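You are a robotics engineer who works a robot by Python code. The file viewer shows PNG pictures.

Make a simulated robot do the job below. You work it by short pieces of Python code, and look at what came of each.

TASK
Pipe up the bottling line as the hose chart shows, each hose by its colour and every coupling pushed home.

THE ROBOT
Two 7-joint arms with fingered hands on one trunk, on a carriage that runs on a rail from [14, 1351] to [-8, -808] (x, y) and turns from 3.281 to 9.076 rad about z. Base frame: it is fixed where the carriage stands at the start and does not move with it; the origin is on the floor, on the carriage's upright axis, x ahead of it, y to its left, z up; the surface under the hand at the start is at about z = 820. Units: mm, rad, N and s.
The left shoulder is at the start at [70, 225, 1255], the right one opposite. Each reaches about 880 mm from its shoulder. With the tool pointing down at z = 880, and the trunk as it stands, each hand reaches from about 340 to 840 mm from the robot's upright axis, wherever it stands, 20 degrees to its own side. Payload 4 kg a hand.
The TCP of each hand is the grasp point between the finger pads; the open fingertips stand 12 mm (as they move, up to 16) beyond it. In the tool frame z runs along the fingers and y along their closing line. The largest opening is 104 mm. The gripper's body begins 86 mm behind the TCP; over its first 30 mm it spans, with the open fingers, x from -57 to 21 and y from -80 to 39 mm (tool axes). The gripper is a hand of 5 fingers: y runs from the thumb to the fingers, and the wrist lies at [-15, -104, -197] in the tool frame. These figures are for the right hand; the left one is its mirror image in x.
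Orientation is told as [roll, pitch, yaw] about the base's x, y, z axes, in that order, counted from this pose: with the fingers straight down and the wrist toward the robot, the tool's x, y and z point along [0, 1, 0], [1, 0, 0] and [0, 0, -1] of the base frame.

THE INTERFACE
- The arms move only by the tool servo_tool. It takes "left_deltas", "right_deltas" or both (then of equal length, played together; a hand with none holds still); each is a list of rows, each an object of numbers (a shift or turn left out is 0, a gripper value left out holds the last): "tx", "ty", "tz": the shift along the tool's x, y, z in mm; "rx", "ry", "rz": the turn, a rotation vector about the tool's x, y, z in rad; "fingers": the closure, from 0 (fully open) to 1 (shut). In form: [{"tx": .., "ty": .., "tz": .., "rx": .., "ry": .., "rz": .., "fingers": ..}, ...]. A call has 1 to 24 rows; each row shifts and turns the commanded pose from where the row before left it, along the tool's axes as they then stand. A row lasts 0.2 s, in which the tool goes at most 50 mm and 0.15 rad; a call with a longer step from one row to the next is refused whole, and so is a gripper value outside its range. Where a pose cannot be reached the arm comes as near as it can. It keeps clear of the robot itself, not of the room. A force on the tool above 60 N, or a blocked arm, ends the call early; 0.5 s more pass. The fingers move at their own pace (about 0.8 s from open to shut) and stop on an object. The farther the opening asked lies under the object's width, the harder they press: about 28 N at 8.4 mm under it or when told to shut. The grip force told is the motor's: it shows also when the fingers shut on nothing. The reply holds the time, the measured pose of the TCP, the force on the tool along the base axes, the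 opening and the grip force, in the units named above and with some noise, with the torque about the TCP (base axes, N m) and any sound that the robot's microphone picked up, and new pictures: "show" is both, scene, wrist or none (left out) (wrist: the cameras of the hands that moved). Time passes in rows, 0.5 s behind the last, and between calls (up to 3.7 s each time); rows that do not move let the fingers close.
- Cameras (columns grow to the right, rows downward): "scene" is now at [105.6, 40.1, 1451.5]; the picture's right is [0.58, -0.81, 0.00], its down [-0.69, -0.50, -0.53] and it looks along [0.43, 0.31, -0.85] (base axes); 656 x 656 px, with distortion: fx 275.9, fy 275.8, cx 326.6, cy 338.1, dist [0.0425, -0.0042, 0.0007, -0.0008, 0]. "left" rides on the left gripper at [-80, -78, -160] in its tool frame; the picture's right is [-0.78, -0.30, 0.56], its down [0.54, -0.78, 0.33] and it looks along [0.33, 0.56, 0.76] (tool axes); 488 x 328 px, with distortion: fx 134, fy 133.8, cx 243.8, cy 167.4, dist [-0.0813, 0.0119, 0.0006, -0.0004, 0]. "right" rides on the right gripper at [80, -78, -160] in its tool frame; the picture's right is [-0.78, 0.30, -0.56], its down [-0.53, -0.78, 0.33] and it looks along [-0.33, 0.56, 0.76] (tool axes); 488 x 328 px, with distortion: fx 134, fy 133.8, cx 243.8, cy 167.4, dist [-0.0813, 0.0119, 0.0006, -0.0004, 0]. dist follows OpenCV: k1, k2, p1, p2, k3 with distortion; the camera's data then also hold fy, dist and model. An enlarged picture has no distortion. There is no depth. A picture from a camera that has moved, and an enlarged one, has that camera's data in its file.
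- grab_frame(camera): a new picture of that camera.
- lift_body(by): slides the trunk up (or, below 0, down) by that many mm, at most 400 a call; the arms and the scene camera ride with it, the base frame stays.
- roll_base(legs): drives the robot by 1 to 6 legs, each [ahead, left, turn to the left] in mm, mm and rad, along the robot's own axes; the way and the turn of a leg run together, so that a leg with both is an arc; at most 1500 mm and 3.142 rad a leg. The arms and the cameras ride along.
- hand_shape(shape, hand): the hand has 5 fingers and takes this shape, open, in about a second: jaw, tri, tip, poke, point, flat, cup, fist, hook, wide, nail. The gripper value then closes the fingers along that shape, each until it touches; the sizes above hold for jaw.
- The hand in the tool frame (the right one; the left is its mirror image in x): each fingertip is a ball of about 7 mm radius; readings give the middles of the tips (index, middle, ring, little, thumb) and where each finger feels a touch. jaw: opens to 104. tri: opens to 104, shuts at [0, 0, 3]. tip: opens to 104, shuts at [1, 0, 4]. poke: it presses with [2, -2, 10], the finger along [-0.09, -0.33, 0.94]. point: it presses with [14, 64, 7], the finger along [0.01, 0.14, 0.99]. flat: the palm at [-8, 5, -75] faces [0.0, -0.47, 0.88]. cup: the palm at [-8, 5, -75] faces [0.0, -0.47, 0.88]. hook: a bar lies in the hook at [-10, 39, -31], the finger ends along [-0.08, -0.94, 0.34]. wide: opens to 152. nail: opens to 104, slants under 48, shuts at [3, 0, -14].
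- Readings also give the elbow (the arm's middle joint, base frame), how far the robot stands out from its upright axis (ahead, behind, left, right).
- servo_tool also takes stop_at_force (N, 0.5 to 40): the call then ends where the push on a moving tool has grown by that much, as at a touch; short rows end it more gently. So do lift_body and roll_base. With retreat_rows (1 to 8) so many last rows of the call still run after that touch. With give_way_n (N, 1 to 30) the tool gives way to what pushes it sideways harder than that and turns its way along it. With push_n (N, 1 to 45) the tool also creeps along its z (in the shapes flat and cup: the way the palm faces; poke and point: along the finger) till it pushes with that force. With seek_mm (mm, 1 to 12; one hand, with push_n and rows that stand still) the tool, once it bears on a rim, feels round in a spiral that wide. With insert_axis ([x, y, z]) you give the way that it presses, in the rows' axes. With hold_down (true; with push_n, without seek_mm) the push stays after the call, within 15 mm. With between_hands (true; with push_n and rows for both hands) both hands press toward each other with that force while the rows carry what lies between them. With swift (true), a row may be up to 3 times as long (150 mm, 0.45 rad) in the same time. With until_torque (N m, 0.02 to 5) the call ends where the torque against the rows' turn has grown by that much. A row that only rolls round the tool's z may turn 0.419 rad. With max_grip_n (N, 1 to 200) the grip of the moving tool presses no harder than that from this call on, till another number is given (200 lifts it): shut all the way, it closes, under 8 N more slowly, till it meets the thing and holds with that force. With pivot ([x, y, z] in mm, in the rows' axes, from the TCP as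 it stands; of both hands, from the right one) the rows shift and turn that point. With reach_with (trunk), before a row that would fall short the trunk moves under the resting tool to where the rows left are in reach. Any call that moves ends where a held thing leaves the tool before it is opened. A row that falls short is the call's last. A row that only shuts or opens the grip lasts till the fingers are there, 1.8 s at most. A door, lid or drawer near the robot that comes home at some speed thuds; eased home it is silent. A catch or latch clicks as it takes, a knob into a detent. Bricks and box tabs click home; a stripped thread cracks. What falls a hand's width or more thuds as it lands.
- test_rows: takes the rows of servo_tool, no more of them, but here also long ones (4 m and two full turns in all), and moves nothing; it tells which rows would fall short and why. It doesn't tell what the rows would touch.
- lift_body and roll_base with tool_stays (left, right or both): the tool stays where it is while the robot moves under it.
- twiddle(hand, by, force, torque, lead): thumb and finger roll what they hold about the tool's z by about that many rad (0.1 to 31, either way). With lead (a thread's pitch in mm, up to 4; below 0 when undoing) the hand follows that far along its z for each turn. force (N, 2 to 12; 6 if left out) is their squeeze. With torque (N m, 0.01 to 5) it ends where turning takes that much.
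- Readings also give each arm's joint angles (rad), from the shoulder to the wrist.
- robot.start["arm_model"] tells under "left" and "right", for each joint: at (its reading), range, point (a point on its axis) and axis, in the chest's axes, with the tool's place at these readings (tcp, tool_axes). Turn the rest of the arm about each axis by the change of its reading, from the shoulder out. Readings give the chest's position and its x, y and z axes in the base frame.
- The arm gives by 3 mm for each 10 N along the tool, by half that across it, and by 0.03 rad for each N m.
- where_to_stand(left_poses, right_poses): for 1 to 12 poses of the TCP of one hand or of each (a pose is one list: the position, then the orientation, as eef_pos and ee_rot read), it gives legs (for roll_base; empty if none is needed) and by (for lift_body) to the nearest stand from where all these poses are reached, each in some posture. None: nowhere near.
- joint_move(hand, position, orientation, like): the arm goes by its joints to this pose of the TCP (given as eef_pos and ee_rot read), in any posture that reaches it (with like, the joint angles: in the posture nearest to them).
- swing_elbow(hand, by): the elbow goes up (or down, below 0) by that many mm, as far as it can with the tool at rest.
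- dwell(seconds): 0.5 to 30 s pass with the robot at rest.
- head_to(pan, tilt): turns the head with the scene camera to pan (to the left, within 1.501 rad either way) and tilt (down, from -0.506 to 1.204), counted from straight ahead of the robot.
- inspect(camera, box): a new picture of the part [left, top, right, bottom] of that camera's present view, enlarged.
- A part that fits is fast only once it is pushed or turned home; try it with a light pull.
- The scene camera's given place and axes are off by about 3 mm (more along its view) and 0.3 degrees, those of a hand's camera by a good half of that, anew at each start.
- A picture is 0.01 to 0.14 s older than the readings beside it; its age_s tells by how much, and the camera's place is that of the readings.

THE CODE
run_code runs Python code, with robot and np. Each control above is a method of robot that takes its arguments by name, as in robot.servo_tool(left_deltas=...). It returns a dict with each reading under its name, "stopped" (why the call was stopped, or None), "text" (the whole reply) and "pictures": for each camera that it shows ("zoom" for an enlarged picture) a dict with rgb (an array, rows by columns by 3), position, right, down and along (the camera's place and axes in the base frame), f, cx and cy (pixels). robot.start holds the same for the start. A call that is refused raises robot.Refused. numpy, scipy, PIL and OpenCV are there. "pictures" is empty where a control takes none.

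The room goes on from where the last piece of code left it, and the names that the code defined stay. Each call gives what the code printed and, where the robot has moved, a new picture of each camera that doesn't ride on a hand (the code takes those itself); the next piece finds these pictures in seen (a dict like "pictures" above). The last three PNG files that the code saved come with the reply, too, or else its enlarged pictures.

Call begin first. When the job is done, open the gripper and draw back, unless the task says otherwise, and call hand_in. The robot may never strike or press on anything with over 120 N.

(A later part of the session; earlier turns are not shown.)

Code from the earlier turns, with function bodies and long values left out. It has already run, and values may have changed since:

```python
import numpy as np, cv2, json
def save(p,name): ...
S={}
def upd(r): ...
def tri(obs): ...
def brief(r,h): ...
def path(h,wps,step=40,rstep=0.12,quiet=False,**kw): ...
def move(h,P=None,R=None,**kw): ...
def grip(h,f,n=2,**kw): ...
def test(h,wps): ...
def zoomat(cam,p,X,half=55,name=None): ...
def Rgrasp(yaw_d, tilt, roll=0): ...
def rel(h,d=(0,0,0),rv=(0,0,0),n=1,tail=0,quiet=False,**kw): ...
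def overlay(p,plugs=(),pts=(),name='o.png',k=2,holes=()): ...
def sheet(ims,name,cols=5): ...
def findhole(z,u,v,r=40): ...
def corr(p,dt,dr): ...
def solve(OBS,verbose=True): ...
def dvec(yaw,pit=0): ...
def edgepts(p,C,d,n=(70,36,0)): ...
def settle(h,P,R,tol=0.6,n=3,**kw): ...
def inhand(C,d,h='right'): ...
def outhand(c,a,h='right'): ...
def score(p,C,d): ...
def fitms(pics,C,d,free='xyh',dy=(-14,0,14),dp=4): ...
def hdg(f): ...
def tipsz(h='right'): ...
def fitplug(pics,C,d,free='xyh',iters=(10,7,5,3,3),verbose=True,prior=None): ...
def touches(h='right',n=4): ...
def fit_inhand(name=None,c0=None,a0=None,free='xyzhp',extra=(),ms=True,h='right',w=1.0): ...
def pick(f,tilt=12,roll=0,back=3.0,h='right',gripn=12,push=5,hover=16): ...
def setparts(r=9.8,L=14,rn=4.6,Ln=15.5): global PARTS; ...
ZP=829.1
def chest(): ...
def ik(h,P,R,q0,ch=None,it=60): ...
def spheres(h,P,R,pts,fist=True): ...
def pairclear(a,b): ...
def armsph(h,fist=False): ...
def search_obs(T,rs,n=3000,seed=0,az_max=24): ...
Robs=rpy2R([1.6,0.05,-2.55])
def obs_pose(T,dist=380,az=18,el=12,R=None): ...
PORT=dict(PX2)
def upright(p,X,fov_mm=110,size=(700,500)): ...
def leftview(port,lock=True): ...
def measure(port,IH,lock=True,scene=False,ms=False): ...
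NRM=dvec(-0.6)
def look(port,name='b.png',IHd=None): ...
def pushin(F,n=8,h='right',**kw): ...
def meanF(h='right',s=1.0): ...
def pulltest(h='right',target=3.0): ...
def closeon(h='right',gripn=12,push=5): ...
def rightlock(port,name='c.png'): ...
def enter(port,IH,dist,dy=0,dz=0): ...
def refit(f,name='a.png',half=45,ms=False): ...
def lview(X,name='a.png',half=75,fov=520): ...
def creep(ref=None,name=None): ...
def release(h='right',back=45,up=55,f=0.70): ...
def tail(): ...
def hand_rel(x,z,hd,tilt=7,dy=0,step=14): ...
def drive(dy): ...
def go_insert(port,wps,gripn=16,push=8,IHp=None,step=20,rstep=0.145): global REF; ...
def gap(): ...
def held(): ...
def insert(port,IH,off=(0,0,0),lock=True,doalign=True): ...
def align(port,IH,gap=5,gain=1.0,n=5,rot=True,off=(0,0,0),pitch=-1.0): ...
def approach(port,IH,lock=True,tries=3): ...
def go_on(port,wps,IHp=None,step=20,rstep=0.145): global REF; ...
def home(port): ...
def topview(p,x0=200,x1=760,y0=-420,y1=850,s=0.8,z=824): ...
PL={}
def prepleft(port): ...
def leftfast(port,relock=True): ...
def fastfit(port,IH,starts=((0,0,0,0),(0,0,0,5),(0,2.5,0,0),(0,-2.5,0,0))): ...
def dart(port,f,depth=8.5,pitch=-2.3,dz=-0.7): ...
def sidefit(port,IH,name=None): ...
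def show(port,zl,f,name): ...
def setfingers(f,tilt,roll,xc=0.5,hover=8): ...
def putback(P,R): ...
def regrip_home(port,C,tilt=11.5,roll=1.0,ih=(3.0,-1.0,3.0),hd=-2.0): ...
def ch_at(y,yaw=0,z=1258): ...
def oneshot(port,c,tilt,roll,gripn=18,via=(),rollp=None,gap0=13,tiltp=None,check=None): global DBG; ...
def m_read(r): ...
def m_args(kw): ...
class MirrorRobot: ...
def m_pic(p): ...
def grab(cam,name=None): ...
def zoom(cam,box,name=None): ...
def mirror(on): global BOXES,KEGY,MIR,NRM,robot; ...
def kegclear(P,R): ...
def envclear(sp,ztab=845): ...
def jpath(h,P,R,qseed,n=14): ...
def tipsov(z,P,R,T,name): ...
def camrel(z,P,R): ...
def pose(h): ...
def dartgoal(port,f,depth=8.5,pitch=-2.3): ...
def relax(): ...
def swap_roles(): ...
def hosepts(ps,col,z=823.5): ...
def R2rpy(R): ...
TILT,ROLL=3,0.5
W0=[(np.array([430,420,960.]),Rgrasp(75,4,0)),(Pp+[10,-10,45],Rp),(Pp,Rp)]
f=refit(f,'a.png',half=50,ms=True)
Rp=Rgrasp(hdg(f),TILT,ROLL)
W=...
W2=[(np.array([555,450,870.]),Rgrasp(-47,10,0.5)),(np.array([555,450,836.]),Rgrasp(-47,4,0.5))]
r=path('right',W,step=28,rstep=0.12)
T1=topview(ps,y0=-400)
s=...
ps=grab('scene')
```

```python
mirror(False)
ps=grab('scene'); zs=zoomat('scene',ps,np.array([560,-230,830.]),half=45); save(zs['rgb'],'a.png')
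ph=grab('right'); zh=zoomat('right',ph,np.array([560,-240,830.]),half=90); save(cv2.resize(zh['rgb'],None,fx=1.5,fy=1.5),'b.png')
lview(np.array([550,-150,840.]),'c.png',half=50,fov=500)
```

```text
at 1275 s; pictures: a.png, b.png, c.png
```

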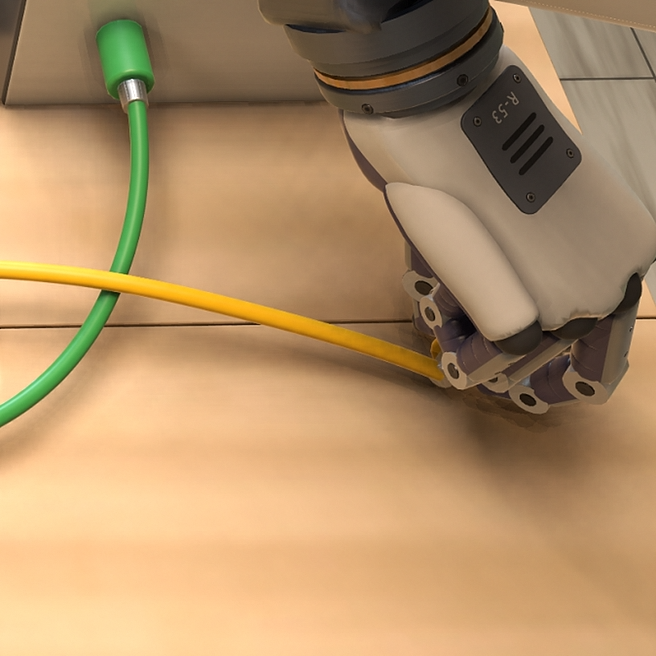

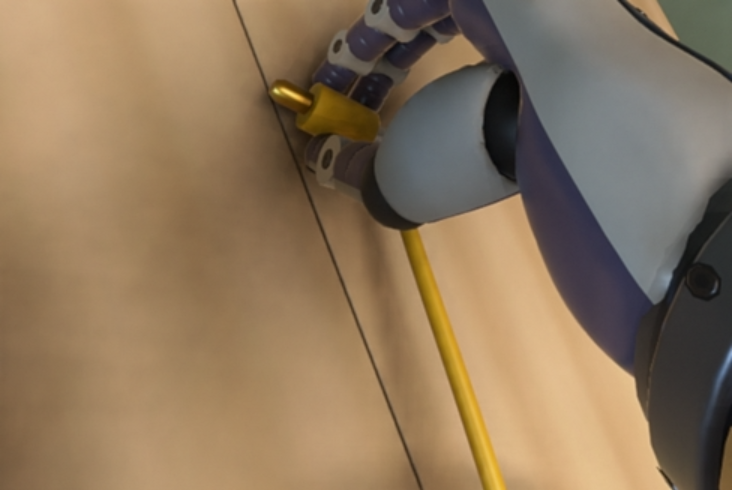

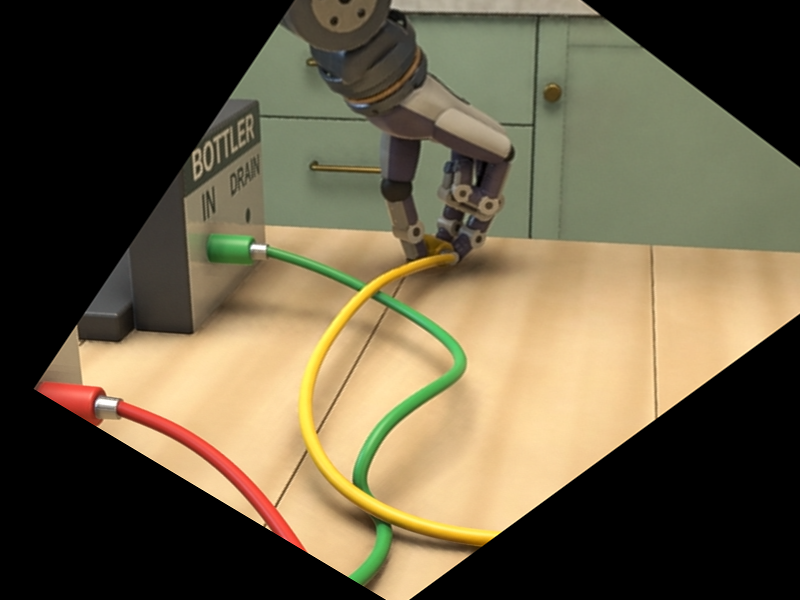

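```python
mirror(False); port='BOT_DR'
def nozclear(P,R):
    cam=P+R@np.array([84,-85,-169.]); m=1e9
    for n in [(763,-155,1059),(762,-255,1060)]:
        q=np.array([n[0],n[1],max(n[2],cam[2])]); m=min(m,np.linalg.norm(cam-q)-34)
    return m
move('right',np.array([575,-258,836.]),Rgrasp(-8,3,0.5),step=12,rstep=0.1)
r=rel('right',(0,0,-5),n=5,stop_at_force=3,quiet=True); grip('right',0.70,n=2,max_grip_n=200); rel('right',(0,0,16),n=2,quiet=True)
f=refit((np.array([575,-257,ZP]),dvec(-15)),'a.png',half=45,ms=True)
X=rightlock(port,'c.png')
Pl,Rl,ql=obs_pose(PORT[port]-[12,0,0],dist=450,az=17,el=15)
r=test('left',[(Pl+[0,130,50],Rl),(Pl,Rl)])
TILT,ROLL=8.5,1.6; Rp=Rgrasp(hdg(f),TILT,ROLL); Pp=np.array([*f[0][:2],833])
R1=Rgrasp(0.5,8,12); P1=PORT[port]-14*NRM-R1@np.array([31.5,-2,8.])
W=[(Pp+[0,0,15],Rp),(Pp,Rp),(P1,R1),(P1+25*NRM,Rgrasp(0.5,2,12)),(P1+30*NRM,Rgrasp(-1,12,10))]
r2=test('right',W); q=np.array(S['right_joint angles']); qL,ptsL=ik('left',Pl,Rl,ql); spL=spheres('left',Pl,Rl,ptsL)
for P,R in W:
    q2,pts=ik('right',P,R,q)
    if q2 is None: print('no ik'); continue
    q=q2; print(np.round(q,2).tolist(),'pair %.0f noz %.0f'%(pairclear(spheres('right',P,R,pts),spL),nozclear(P,R)))
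print(S['left_joint angles'],S['right_joint angles'])
```

```text
right pos [ 572.9 -257.1  835. ] rpy [0.058, -0.008, -1.71] F [-0.3, 0.0, 0.1] w 9.3 g 22.2 stop: None
    right_touch: [[8.9, 6.4, 5.0], [-10.1, 7.7, 4.3], -, -, [-0.3, -11.3, 3.4]]
right pos [ 572.6 -258.1  832.9] rpy [0.058, -0.008, -1.71] F [0.2, 0.1, 0.2] w 9.2 g 22.2 stop: stopped in row 5 (right hand): the force on the tool changed by as much as was asked; the commanded pose now lies on the row's line, as far along as the tool got
    right_touch: [[9.2, 7.5, 5.0], [-9.6, 9.1, 4.4], -, -, [0.0, -10.9, 3.2]]
right pos [ 572.7 -258.3  832.8] rpy [0.058, -0.008, -1.71] F [0.7, -0.5, -0.1] w 32.0 g 0.1 stop: None
score 16.5 fit [ 574.1 -253.7  829.1] yaw -8.6 pitch 0.0 med res 0.47 n 78
hole by right cam - model [-0.6  0.3  0. ]
obs [ 559.1   -3.8 1061. ] cam [539.3 172.9 980.4] q [1.23, 0.68, -1.64, 1.57, 0.06, 0.7, -0.48] env 103 pair 83 img [0.83, -0.09]
every row is in reach
left fingertips at the last pose, as now bent (base frame): [[531.0, 47.0, 1054.0], [532.0, 48.0, 1070.0], [530.0, 54.0, 1085.0], [528.0, 57.0, 1097.0], [535.0, 2.0, 1040.0]]
every row is in reach
right fingertips at the last pose, as now bent (base frame): [[672.0, -268.0, 869.0], [656.0, -269.0, 866.0], [628.0, -229.0, 914.0], [616.0, -227.0, 919.0], [664.0, -222.0, 860.0]]
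[1.46, 0.49, -2.09, 1.39, -2.0, 1.54, -0.34] pair 73 noz 90
[1.43, 0.48, -2.1, 1.36, -2.01, 1.52, -0.34] pair 77 noz 95
[1.46, 0.31, -2.15, 1.15, -2.06, 1.58, -0.55] pair 48 noz 52
[1.42, 0.2, -2.13, 0.87, -1.98, 1.57, -0.77] pair 69 noz 24
[1.45, 0.28, -2.15, 1.04, -2.07, 1.5, -0.55] pair 61 noz 29
[1.845, 1.557, -2.039, 1.71, -0.009, 1.442, -0.253] [1.454, 0.492, -2.075, 1.333, -1.936, 1.546, -0.463]
at 1281 s; pictures: scene, a.png, c.png
```

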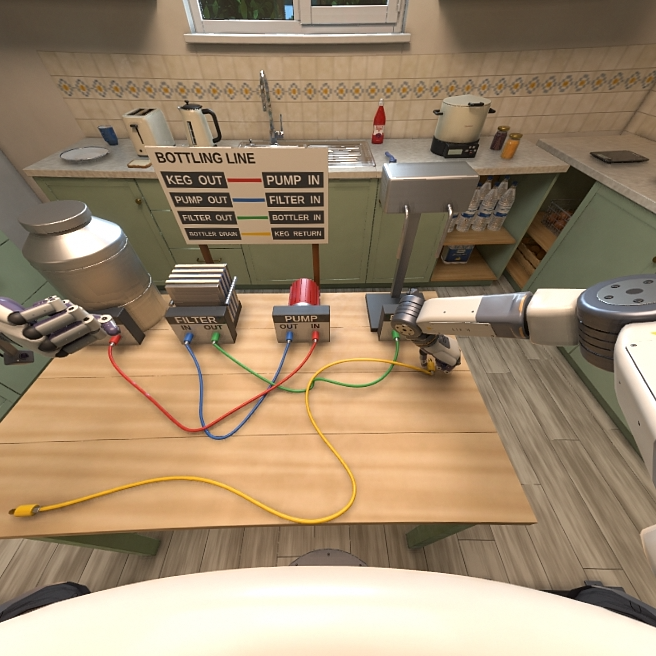

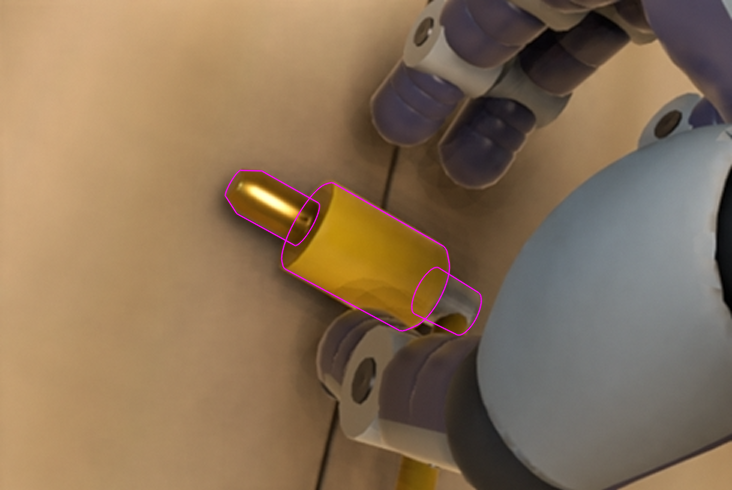

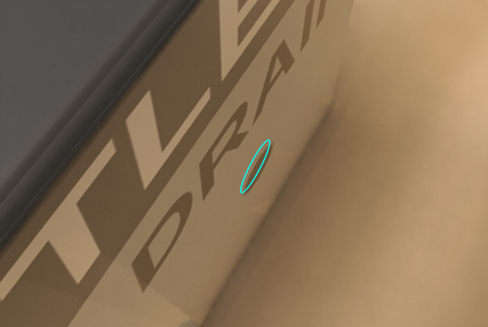

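```python
mirror(False)
path('left',[(Pl+[0,130,50],Rl),(Pl,Rl)],step=45)
print(S['left_joint angles'],'pair',pairclear(armsph('left',True),armsph('right')))
c=setfingers(f,TILT,ROLL,xc=1.2,hover=8); print(S['right_touch'])
prepleft(port)
lview(np.array([590,-230,840.]),'a.png',half=45,fov=250)
```

```text
left pos [ 558.2   -2.6 1060.8] rpy [1.599, 0.052, -2.547] F [0.4, 0.0, 0.4] w 0.2 g 0.1 stop: None
[1.433, 0.648, -1.918, 1.576, 0.398, 0.73, -0.721] pair 83.95251140854438
xy error [ 1.2 -0.7]
right pos [ 572.  -252.9  834.2] rpy [0.151, -0.026, -1.717] F [0.5, 0.5, 1.5] w 31.0 g 0.1 stop: stopped in row 8 (right hand): the force on the tool changed by as much as was asked; the commanded pose now lies on the row's line, as far along as the tool got
    right_touch: [-, [-13.0, 20.7, 12.6], -, -, -]
right pos [ 572.  -252.9  832.5] rpy [0.15, -0.026, -1.717] F [-0.8, -0.4, 2.8] w 31.7 g 0.2 stop: None
    right_touch: [-, [-13.1, 21.0, 11.6], -, -, [-6.4, -24.2, 11.3]]
tips tool [[8.5, 23.5, 3.6], [-8.6, 21.8, 3.0], [0.2, -23.2, 3.4]] z [830.8 828.8 828.6]
in hand [1.6 0.4 3.7] tilt 8.6 skew 0.2
score 18.0 fit [ 574.3 -253.1  829.1] yaw -9.2 pitch 0.0 med res 0.47 n 79
in hand [ 1.8 -0.2  3.7] tilt 8.6 skew 0.8
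[None, [-13.1, 21.0, 11.6], None, None, [-6.4, -24.2, 11.3]]
left lock [ 0.4 -0.7  2.8]
at 1289 s; pictures: scene, c.png, b.png, a.png
```

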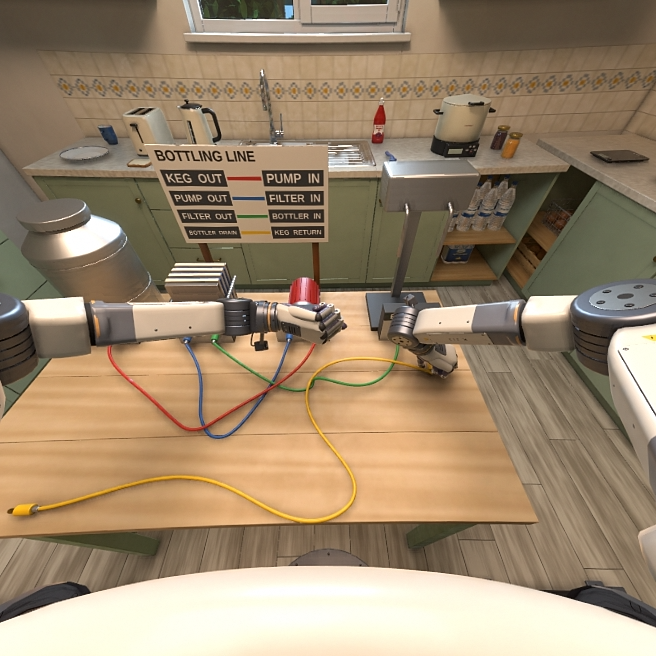

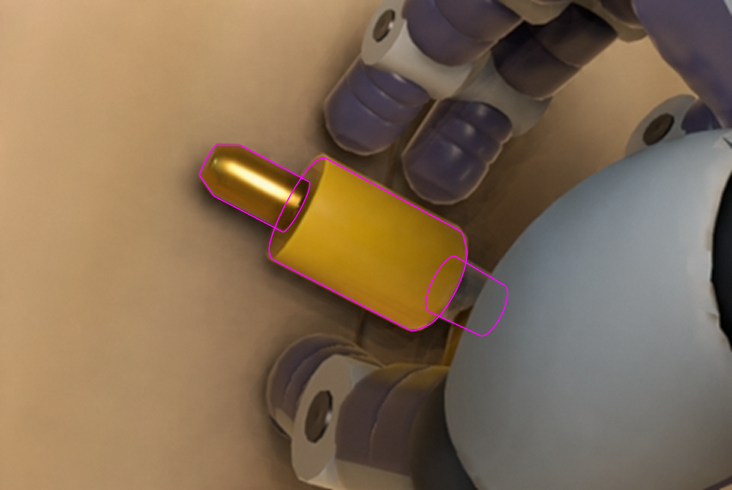

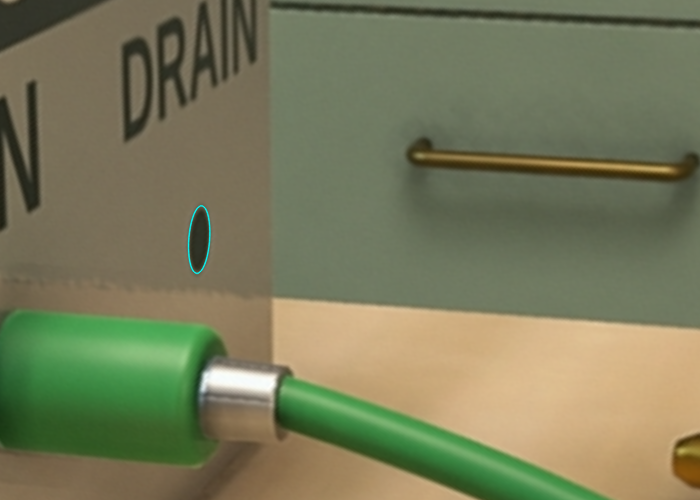

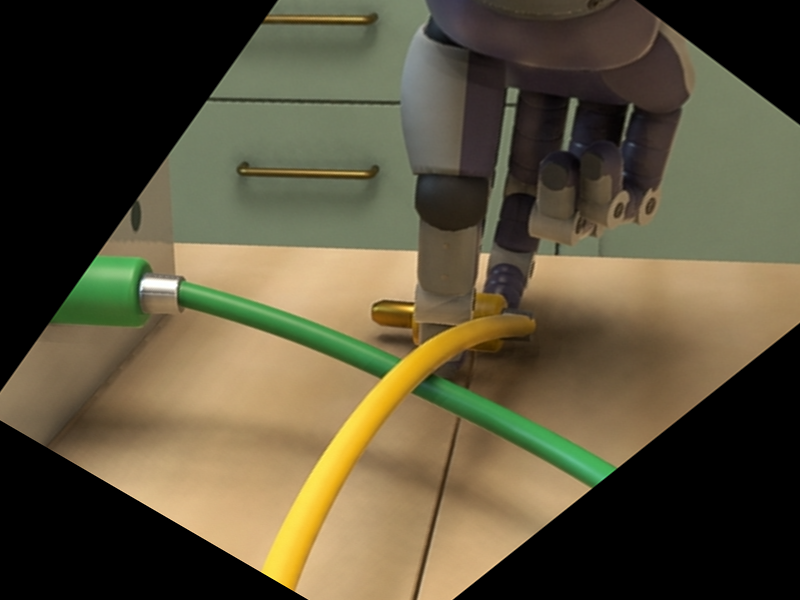

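```python
mirror(False)
res=oneshot(port,c,TILT,ROLL,via=[(np.array([600,-250,858.]),Rgrasp(-4,8.5,6))],rollp=12,gap0=16,tiltp=8.5,check=nozclear); print(res)
```

```text
right pos [ 572.  -253.   832.6] rpy [0.149, -0.03, -1.717] F [0.1, 0.3, 3.7] w 32.2 g 0.1 stop: None
    right_touch: [-, [-13.6, 20.9, 12.5], -, -, [-5.1, -26.2, 11.1]]
tips tool [[8.5, 23.5, 3.6], [-8.6, 21.8, 3.0], [0.1, -23.7, 3.1]] z [831.  829.  828.8]
right pos [ 572.1 -252.8  832.3] rpy [0.149, -0.03, -1.717] F [0.0, -0.3, 2.6] w 14.4 g 17.7 stop: None
    right_touch: [[9.5, 8.6, 4.3], [-9.8, 10.5, 4.2], -, -, [-0.4, -8.7, 2.5]]
tips tool [[9.3, 13.5, 3.5], [-9.2, 13.6, 2.7], [0.0, -13.9, 2.3]] z [830.6 828.7 829.6]
right pos [ 628.8 -243.9  866. ] rpy [0.149, -0.209, -1.564] F [-0.5, -0.3, 0.3] w 13.5 g 18.3 stop: None
    right_touch: [[9.4, 8.6, 4.4], [-8.4, 10.7, 2.9], -, -, [1.1, -8.6, 3.1]]
fit [ 630.1 -243.4  863. ] yaw 0.1 pitch -6.2 med res 0.50 n 122
in hand [ 0.8 -1.1  3. ] tilt 14.7 skew -1.0
t 1.7 score 24.7 tip-port [-18.5  -0.5  -4.2]
right pos [ 654.1 -244.4  867.9] rpy [0.213, -0.21, -1.591] F [-3.4, 0.8, -0.6] w 13.7 g 18.1 stop: None
    right_touch: [[7.9, 9.5, 4.1], [-9.4, 10.7, 2.9], -, -, [0.0, -8.6, 3.0]]
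by reading tip-port [ 7.1 -1.4 -0.3]
t 4.1
clear 39.88653771984197
side view: tip-port [ 6.  -1.4 -0.6] pitch -1.8
right pos [ 657.5 -243.8  868.2] rpy [0.21, -0.212, -1.593] F [-8.4, 0.2, 0.2] w 12.5 g 25.0 stop: None
    right_touch: [[8.4, 9.3, 4.2], [-9.3, 9.7, 2.2], -, -, [-0.6, -8.8, 2.7]]
moved [3.2 0.5 0.5] mean [-5.57, -0.26, -0.48]
chest position: [-0.7, 48.5, 1256.3]
chest axes: [[0.9995, -0.0303, 0.0013], [0.0303, 0.9995, 0.0], [-0.0013, 0.0, 1.0]]
head pan, tilt: [0.002, 0.848]
side view: tip-port [ 9.1 -0.9 -0.9] pitch -1.4
(array([ 9.1, -0.9, -0.9]), np.float64(-1.3839725280036106), (array([ 657.5, -243.3,  863.8]), array([ 1., -0., -0.])))
at 1298 s; pictures: scene, a.png, b.png, c.png
```

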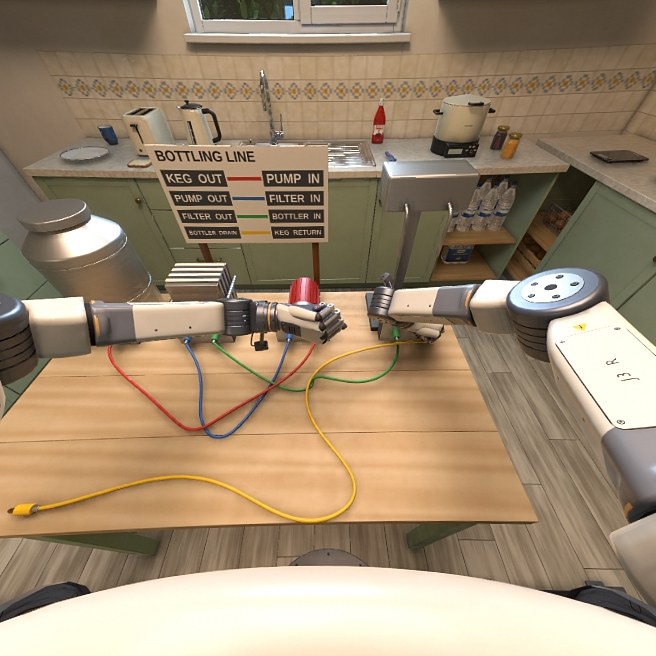

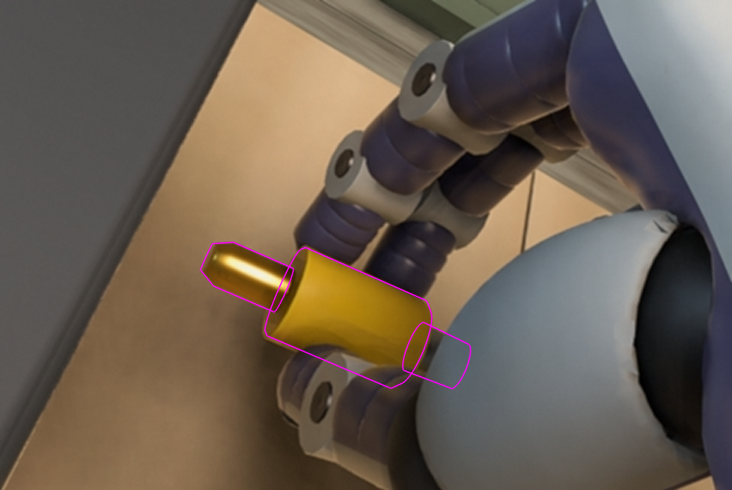

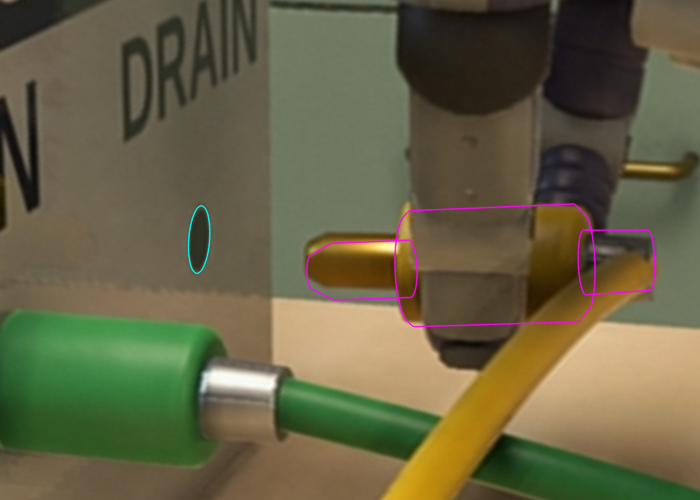

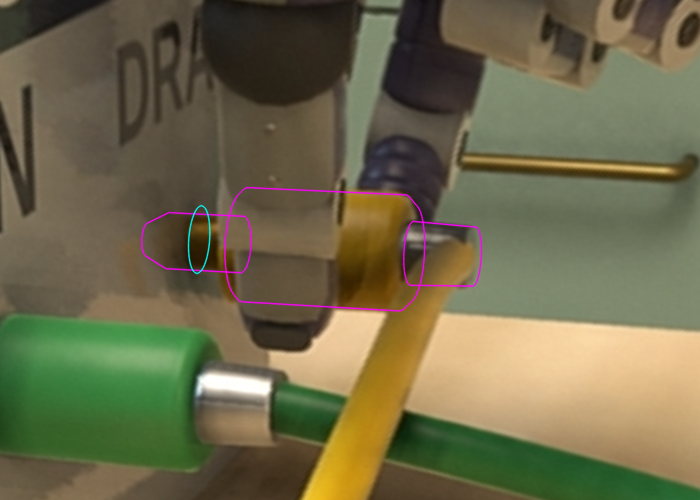

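```python
mirror(False)
r=pushin(18,n=10); ok='snap' in r['text']; z2=leftfast(port,False); show(port,z2,None,'c.png'); print(ok,gap(),nozclear(*pose('right')))
```

```text
right pos [ 665.4 -242.9  868.2] rpy [0.212, -0.209, -1.591] F [-12.6, 0.1, 1.2] w 12.9 g 25.2 stop: None
    right_touch: [[7.4, 9.7, 3.5], [-9.3, 9.9, 3.1], -, -, [-1.4, -9.0, 3.3]]
    heard: snap
moved [7.9 0.9 0. ] mean [-12.55, 0.2, 0.41]
chest axes: [[0.9995, -0.0302, 0.0019], [0.0302, 0.9995, -0.0002], [-0.0018, 0.0003, 1.0]]
head pan, tilt: [0.002, 0.848]
heard: snap
True 28.25 31.367511562285273
at 1300 s; pictures: scene, c.png
```

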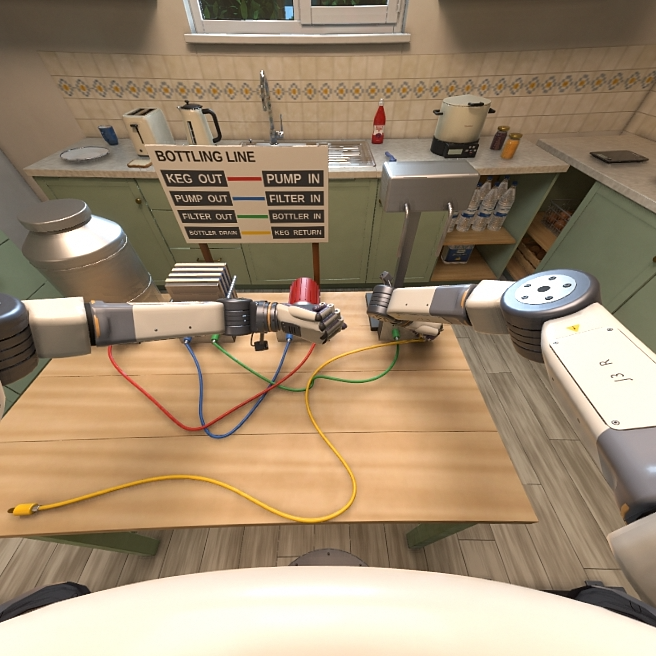

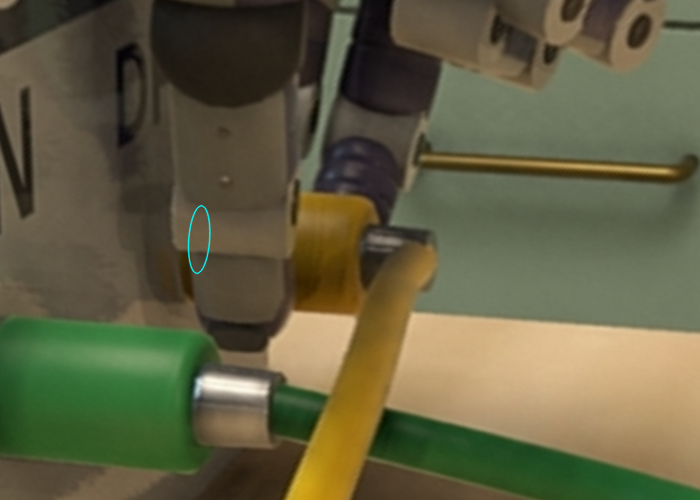

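```python
mirror(False)
pulltest(); release(); z2=leftfast(port,True); f2=fitplug([z2],PORT[port]+(15.5-30)*NRM,NRM,'xz',iters=(4,3)); show(port,z2,None,'c.png'); print('tip depth',(f2[0]+30*NRM-PORT[port]))
move('right',np.array([490,-250,1000.]),Rgrasp(25,5,0),step=35)
by=S['robot x, y, heading'][1]
path('left',[(Pl+[0,130,60],Rl),(np.array([450,by+330,1180.]),Rl)],step=45)
drive(400-by)
ps=grab('scene'); save(topview(ps,y0=-400),'b.png')
```

```text
F [-12.8   0.5   0.8] [ 665.4 -243.   868.3]
  F [-10.8  -0.1  -0.3] [ 664.3 -242.6  867.5]
  F [-7.2  0.1 -0.8] [ 664.  -242.6  867.5]
  F [-3.  -0.4  0.6] [ 663.1 -243.2  867.9]
  F [-2.7  0.3 -1.8] [ 663.1 -243.4  868. ]
  F [-0.5  1.8 -1. ] [ 663.  -243.6  867.9]
  F [ 1.8  1.1 -0.3] [ 662.9 -243.6  867.8]
  F [2.1 0.8 0.3] [ 662.9 -243.6  867.8]
  F [ 2.5  1.1 -0.5] [ 662.9 -243.6  867.8]
right pos [ 663.2 -242.8  867.8] rpy [0.219, -0.212, -1.588] F [-1.7, -0.6, -0.3] w 34.5 g 0.1 stop: None
    right_touch: [[14.9, 25.0, 5.3], -, -, -, -]
right pos [ 616.6 -243.6  923.5] rpy [0.22, -0.211, -1.589] F [-0.3, 0.1, 0.3] w 32.7 g 0.0 stop: None
fit [ 664.8 -242.7  863.7] yaw -0.6 pitch 0.0 med res 0.62 n 53
tip depth [16.4 -0.2 -0.2]
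right pos [ 489.9 -248.8 1000.3] rpy [0.083, 0.0, -1.131] F [-0.9, 0.5, 0.3] w 32.7 g 0.1 stop: None
left pos [ 446.9  382.5 1181. ] rpy [1.596, 0.054, -2.553] F [0.3, 0.3, -0.8] w 0.2 g 0.1 stop: None
base [2.3, 393.6, -0.033] hand [ 491.5   95.4 1001.8] stop None g 0.1 32.7 F [0.0, 0.3, 1.2]
at 1320 s; pictures: scene, c.png, b.png
```

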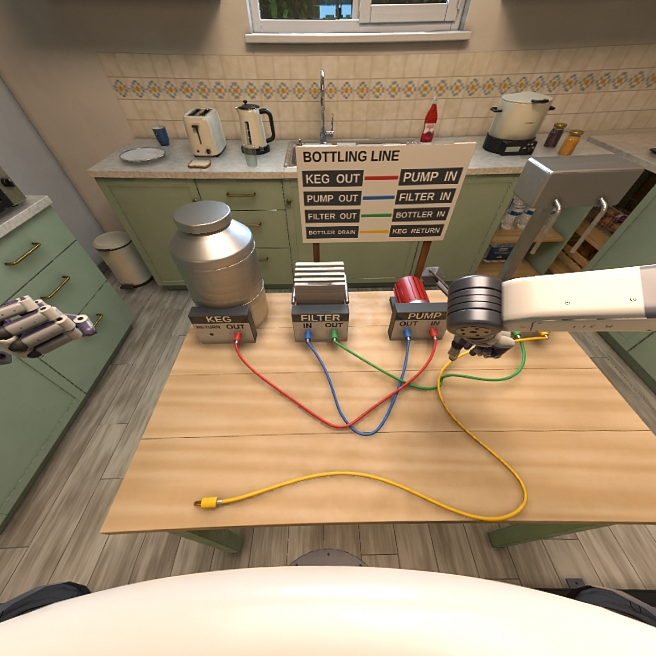

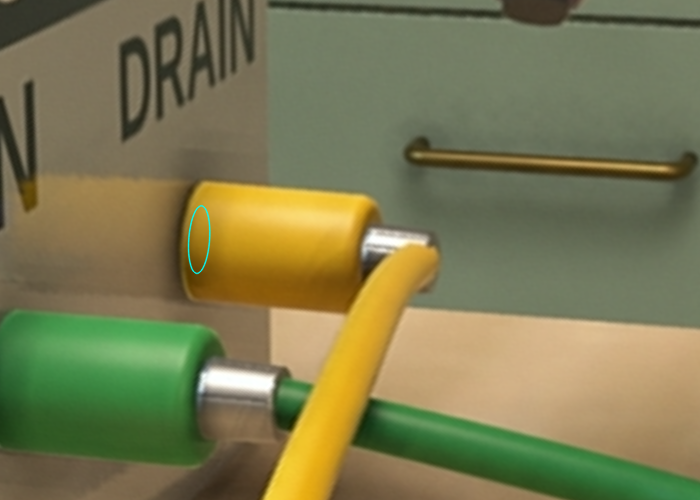

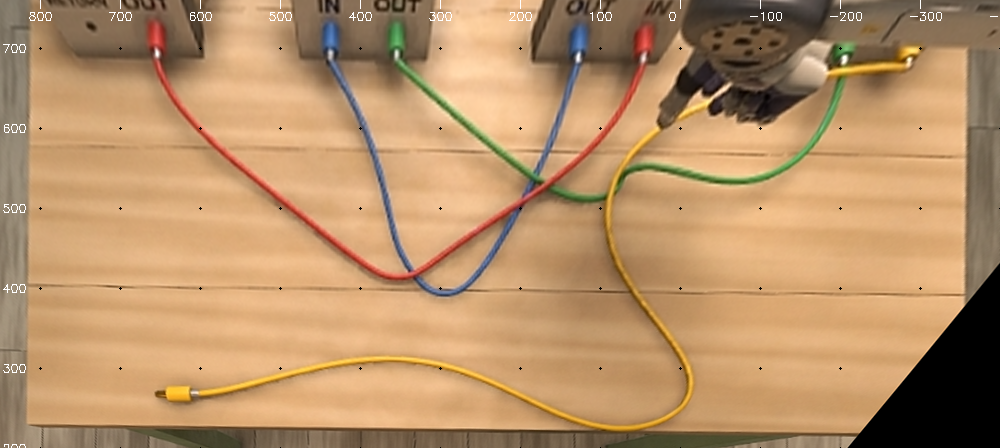

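```python
mirror(False)
by=S['robot x, y, heading'][1]; drive(545-by)
ps=grab('scene'); z1=zoomat('scene',ps,np.array([275,600,829.]),half=45)
f=fitms([z1],np.array([267,625,ZP]),dvec(88)); overlay(z1,[f],name='a.png',k=1); PL['y1']=f
W0=[(np.array([420,480,960.]),Rgrasp(65,3,0))]
for hd,ti,ro in [(hdg(f),3,0.5),(hdg(f),0,0),(hdg(f)-10,2,0),(hdg(f)-15,0,-2)]:
    Rp=Rgrasp(hd,ti,ro); Pp=np.array([*f[0][:2],832])
    print(hd,ti,ro); r=test('right',W0+[(Pp+[25,-10,45],Rp),(Pp,Rp),(Pp+[3,0,14],Rp),(np.array([350,650,852.]),Rgrasp(78,5,0.5)),(np.array([430,670,850.]),Rgrasp(68,6,0.5))])
print(S['right_joint angles'])
```

```text
base [1.8, 546.0, -0.041] hand [ 493.   243.5 1001.3] stop None g 0.1 32.7 F [-0.6, 0.0, -0.3]
score 19.9 fit [266.5 623.  829.1] yaw 91.3 pitch 0.0 med res 0.56 n 79
91.26991159467889 3 0.5
right hand would fall short: row 2, 3, 4 (row 2: the arm would meet the robot's body; short by 4.0 mm and 0.0 rad; another posture of the arm reaches the last pose; with reach_with the robot looks for a place from which the rows are in reach)
right fingertips at the last pose, as now bent (base frame): [[453.0, 670.0, 848.0], [447.0, 654.0, 846.0], [410.0, 645.0, 903.0], [405.0, 633.0, 909.0], [407.0, 680.0, 848.0]]
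91.26991159467889 0 0
right hand would fall short: row 3, 4 (row 3: the arm would meet the robot's body; short by 53.0 mm and 0.0 rad; another posture of the arm reaches the last pose; with reach_with the robot looks for a place from which the rows are in reach)
right fingertips at the last pose, as now bent (base frame): [[453.0, 670.0, 848.0], [447.0, 654.0, 846.0], [410.0, 645.0, 903.0], [405.0, 633.0, 909.0], [407.0, 680.0, 848.0]]
81.26991159467889 2 0
right hand would fall short: row 2, 3, 4 (row 2: the arm would meet the robot's body; short by 6.0 mm and 0.017 rad; another posture of the arm reaches the last pose; with reach_with the robot looks for a place from which the rows are in reach)
right fingertips at the last pose, as now bent (base frame): [[453.0, 669.0, 848.0], [447.0, 654.0, 846.0], [410.0, 645.0, 903.0], [405.0, 633.0, 909.0], [407.0, 680.0, 848.0]]
76.26991159467889 0 -2
right hand would fall short: row 3, 4 (row 3: the arm would meet the robot's body; short by 44.0 mm and 0.0 rad; another posture of the arm reaches the last pose; with reach_with the robot looks for a place from which the rows are in reach)
right fingertips at the last pose, as now bent (base frame): [[453.0, 670.0, 848.0], [447.0, 654.0, 846.0], [410.0, 645.0, 903.0], [405.0, 633.0, 909.0], [407.0, 680.0, 848.0]]
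[1.881, 0.866, -2.147, 2.121, -2.087, 1.59, -0.716]
at 1322 s; pictures: scene, a.png
```

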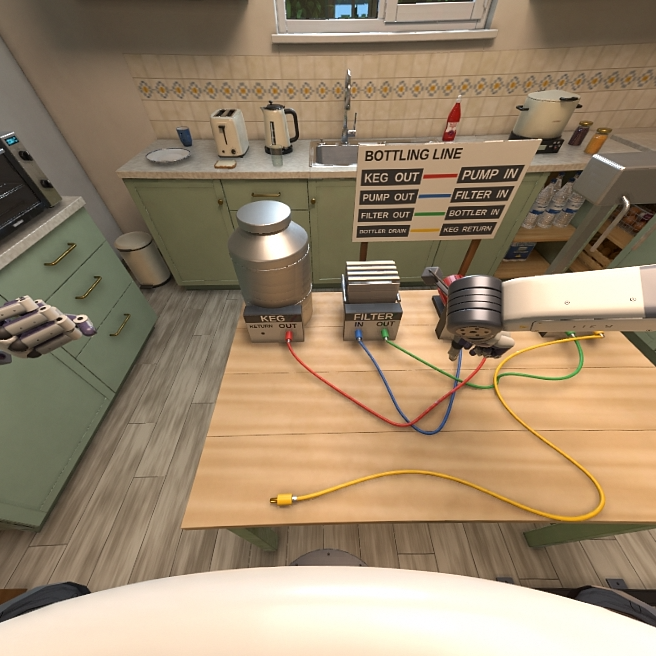

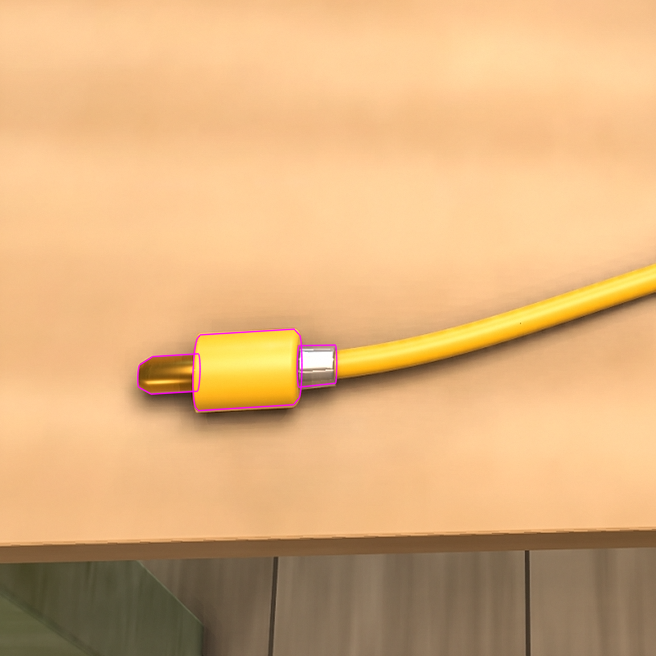

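```python
mirror(False)
by=S['robot x, y, heading'][1]
Ppark=np.array([520,by+30,1140.]); r=test('left',[(Ppark,Robs)])
if 'every row' in r['text']: move('left',Ppark,Robs,step=45)
ym_=armsph('left',True)[:,[1,3]].sum(1).max()-by; print('left ymax rel',ym_,'pair',pairclear(armsph('left',True),armsph('right')),S['left_joint angles'])
drive(900-by)
print(S['robot x, y, heading'])
for hd,ti,ro in [(0,0,0),(-20,0,0),(-40,0,0),(20,0,0),(-89,0,0)]:
    Rp=Rgrasp(hd,ti,ro); Pp=np.array([244,604,832.]) if hd>-80 else np.array([267,623,832.])
    print(hd,ti,ro); r=test('right',[(np.array([350,600,930.]),Rgrasp(max(hd,-40),0,0)),(Pp+[0,0,35],Rp),(Pp,Rp),(Pp+[130,30,0],Rp)])
```

```text
every row is in reach
left fingertips at the last pose, as now bent (base frame): [[493.0, 629.0, 1133.0], [494.0, 630.0, 1149.0], [492.0, 635.0, 1164.0], [490.0, 639.0, 1175.0], [497.0, 583.0, 1119.0]]
left pos [ 520.5  576.4 1138.9] rpy [1.599, 0.052, -2.552] F [-0.7, 0.5, -0.2] w 0.2 g 0.0 stop: None
left ymax rel 552.9125912349784 pair 196.88581490677893 [1.539, 0.981, -1.859, 1.854, 0.213, 0.745, -0.492]
base [8.4, 899.1, -0.04] hand [ 494.7  596.5 1000.9] stop None g 0.0 32.7 F [0.0, -0.3, -0.4]
[8.4, 899.1, -0.04]
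0 0 0
every row is in reach
right fingertips at the last pose, as now bent (base frame): [[382.0, 612.0, 829.0], [365.0, 612.0, 829.0], [349.0, 642.0, 888.0], [337.0, 643.0, 895.0], [374.0, 659.0, 830.0]]
-20 0 0
every row is in reach
right fingertips at the last pose, as now bent (base frame): [[374.0, 610.0, 829.0], [358.0, 616.0, 829.0], [353.0, 650.0, 888.0], [342.0, 655.0, 895.0], [382.0, 657.0, 830.0]]
-40 0 0
every row is in reach
right fingertips at the last pose, as now bent (base frame): [[366.0, 612.0, 829.0], [353.0, 623.0, 829.0], [360.0, 656.0, 888.0], [351.0, 664.0, 895.0], [390.0, 653.0, 830.0]]
20 0 0
right hand would fall short: row 2 (row 2: joint 4 at its end (1 is at the shoulder); short by 42.0 mm and 0.0 rad; another posture of the arm reaches the last pose; with reach_with the robot looks for a place from which the rows are in reach)
right fingertips at the last pose, as now bent (base frame): [[390.0, 616.0, 829.0], [374.0, 610.0, 829.0], [348.0, 633.0, 888.0], [337.0, 629.0, 895.0], [366.0, 657.0, 830.0]]
-89 0 0
every row is in reach
right fingertips at the last pose, as now bent (base frame): [[375.0, 645.0, 829.0], [374.0, 662.0, 829.0], [404.0, 679.0, 888.0], [405.0, 691.0, 895.0], [421.0, 654.0, 830.0]]
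at 1327 s; pictures: scene
```

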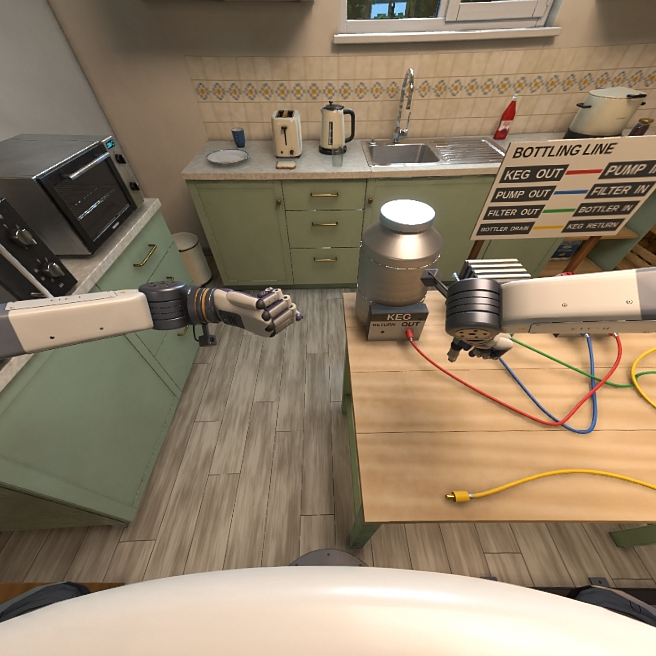

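```python
mirror(False)
f=PL['y1']; Rp=Rgrasp(hdg(f)-180,0,0.5); Pp=np.array([*f[0][:2],832.])
W=[(Pp+[3,0,16],Rp),(np.array([340,670,856.]),Rgrasp(-92,-4,0.5)),(np.array([430,740,860.]),Rgrasp(-96,-4,0.5)),(np.array([505,770,858.]),Rgrasp(-98,-3,0.5)),(np.array([510,730,836.]),Rgrasp(-98,0,0.5))]
W0=[(np.array([380,600,940.]),Rgrasp(-35,0,0)),(Pp+[5,0,40],Rp)]
r=test('right',W0+[(Pp,Rp)]+W); q=np.array(S['right_joint angles']); spL=armsph('left',True)
for P,R in W0+W:
    q2,pts=ik('right',P,R,q)
    if q2 is None: print('no ik'); continue
    q=q2; sp=spheres('right',P,R,pts); print(np.round(q,2).tolist(),'pair %.0f env %.0f'%(pairclear(sp,spL),envclear(sp[2:],780)))
path('right',W0,step=30)
f=refit(f,'a.png',half=50,ms=True)
r=pick((f[0],-f[1]),tilt=0,roll=0.5,back=0,hover=12,push=5)
f2=refit(f,'b.png',half=42,ms=True); c,a=inhand(*f2)
```

```text
every row is in reach
right fingertips at the last pose, as now bent (base frame): [[487.0, 726.0, 833.0], [489.0, 743.0, 833.0], [521.0, 754.0, 892.0], [524.0, 766.0, 899.0], [534.0, 727.0, 834.0]]
[1.61, 0.82, -2.02, 2.04, -1.6, 1.81, 0.24] pair 178 env 191
[1.37, 1.01, -2.0, 2.1, -1.41, 1.45, 0.98] pair 254 env 162
[1.32, 0.99, -2.02, 2.05, -1.44, 1.41, 0.96] pair 261 env 138
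[1.34, 0.83, -1.93, 1.85, -1.28, 1.42, 0.91] pair 215 env 146
[1.34, 0.55, -1.85, 1.49, -1.15, 1.48, 0.9] pair 153 env 120
[1.33, 0.32, -1.82, 1.09, -1.1, 1.58, 0.79] pair 149 env 56
[1.31, 0.34, -1.86, 1.02, -1.14, 1.6, 0.72] pair 185 env 40
right pos [272.2 623.8 871.7] rpy [-0.006, -0.005, -3.119] F [0.5, 0.4, 0.1] w 32.7 g 0.1 stop: None
score 18.1 fit [267.  622.3 829.1] yaw 90.4 pitch 0.0 med res 0.47 n 76
xy error [ 1.  -1.1]
right pos [267.3 622.6 833. ] rpy [-0.001, -0.005, -3.135] F [-0.9, 0.0, 1.4] w 32.6 g 0.2 stop: stopped in row 9 (right hand): the force on the tool changed by as much as was asked; the commanded pose now lies on the row's line, as far along as the tool got
    right_touch: [-, -, -, -, [2.9, -27.3, 11.5]]
right pos [267.3 622.4 832.7] rpy [-0.002, -0.001, -3.136] F [0.2, 0.3, 4.0] w 33.6 g 1.0 stop: None
    right_touch: [[11.7, 22.6, 12.1], [-12.7, 20.5, 11.7], -, -, [3.0, -27.1, 11.5]]
tips tool [[7.8, 23.1, 3.7], [-9.6, 22.9, 3.4], [0.4, -23.9, 1.7]] z [829.  829.3 831. ]
in hand [0.1 0.3 3.6] tilt -0.1 skew -0.1
score 14.7 fit [269.4 622.  829.1] yaw 91.0 pitch 0.0 med res 0.78 n 57
in hand [ 0.4 -2.1  3.6] tilt 179.9 skew 0.7
at 1338 s; pictures: scene, a.png, b.png
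```

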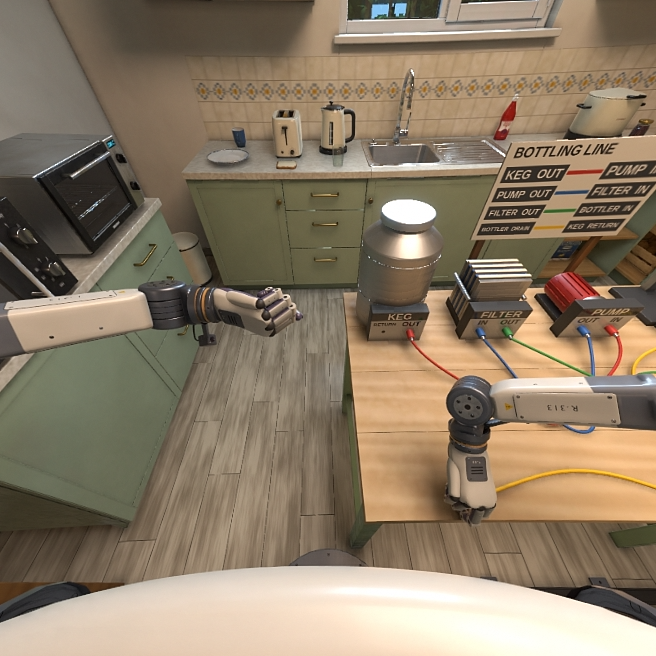

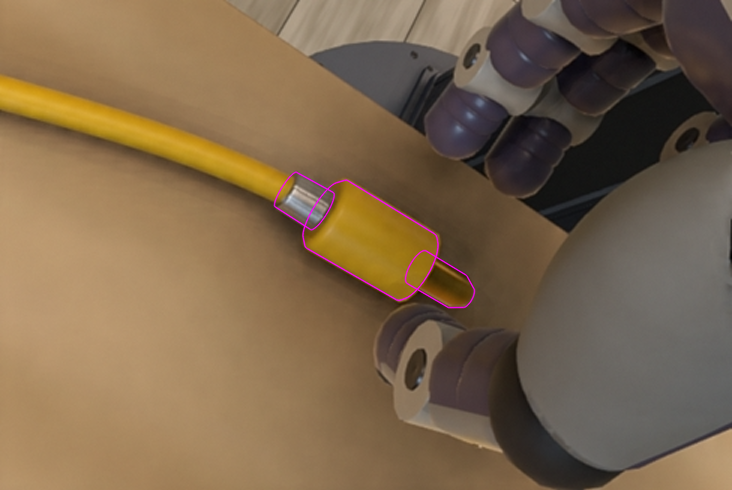

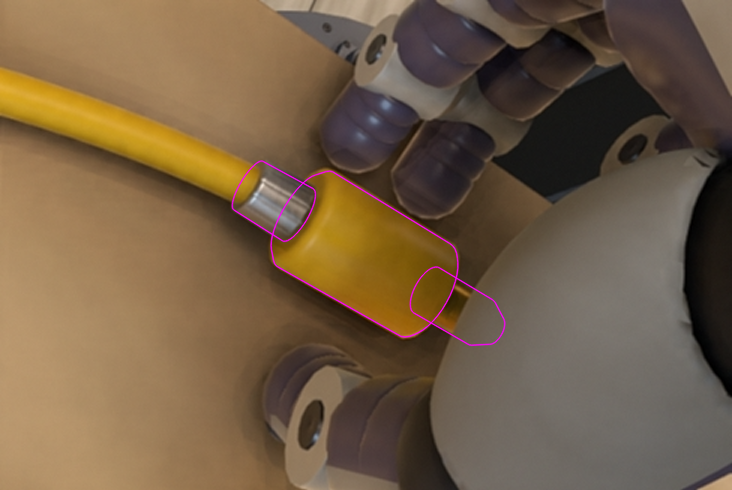

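```python
mirror(False)
closeon(gripn=22,push=5); print(gap())
if held():
    r=path('right',[(pose('right')[0]+[3,0,14],Rp)]+W[1:4],step=22,rstep=0.1); print(gap())
    ps=grab('scene'); T1=topview(ps,y0=-100)
    r=path('right',W[4:],step=20,rstep=0.1); print(gap())
    r=rel('right',(0,0,-5),n=5,stop_at_force=3,quiet=True); grip('right',0.70,n=2,max_grip_n=200); rel('right',(-5,0,50),n=3,quiet=True)
    f=refit((np.array([511,730,ZP]),dvec(75)),'a.png',half=55,ms=True)
    move('right',np.array([430,620,1020.]),Rgrasp(-20,3,0),step=35)
    ps=grab('scene'); save(np.vstack([T1,topview(ps,y0=-100)]),'c.png')
```

```text
right pos [266.8 622.3 832.9] rpy [-0.002, -0.006, -3.135] F [-0.9, -0.3, 8.8] w 33.6 g 0.0 stop: None
    right_touch: [[12.3, 24.0, 12.4], -, -, -, [3.9, -27.7, 11.8]]
tips tool [[8.8, 23.3, 3.4], [-9.6, 22.9, 3.4], [0.3, -25.3, 2.9]] z [829.6 829.7 829.8]
right pos [266.7 622.  832.4] rpy [-0.003, -0.004, -3.137] F [-2.2, -0.2, 2.8] w 30.8 g 0.0 stop: None
    right_touch: [-, -, -, -, [3.4, -27.1, 11.8]]
tips tool [[9.3, 22.3, 3.8], [-9.6, 22.9, 3.4], [-0.3, -22.8, 2.6]] z [828.7 829.1 829.7]
45.400000000000006
at 1345 s; pictures: scene
```

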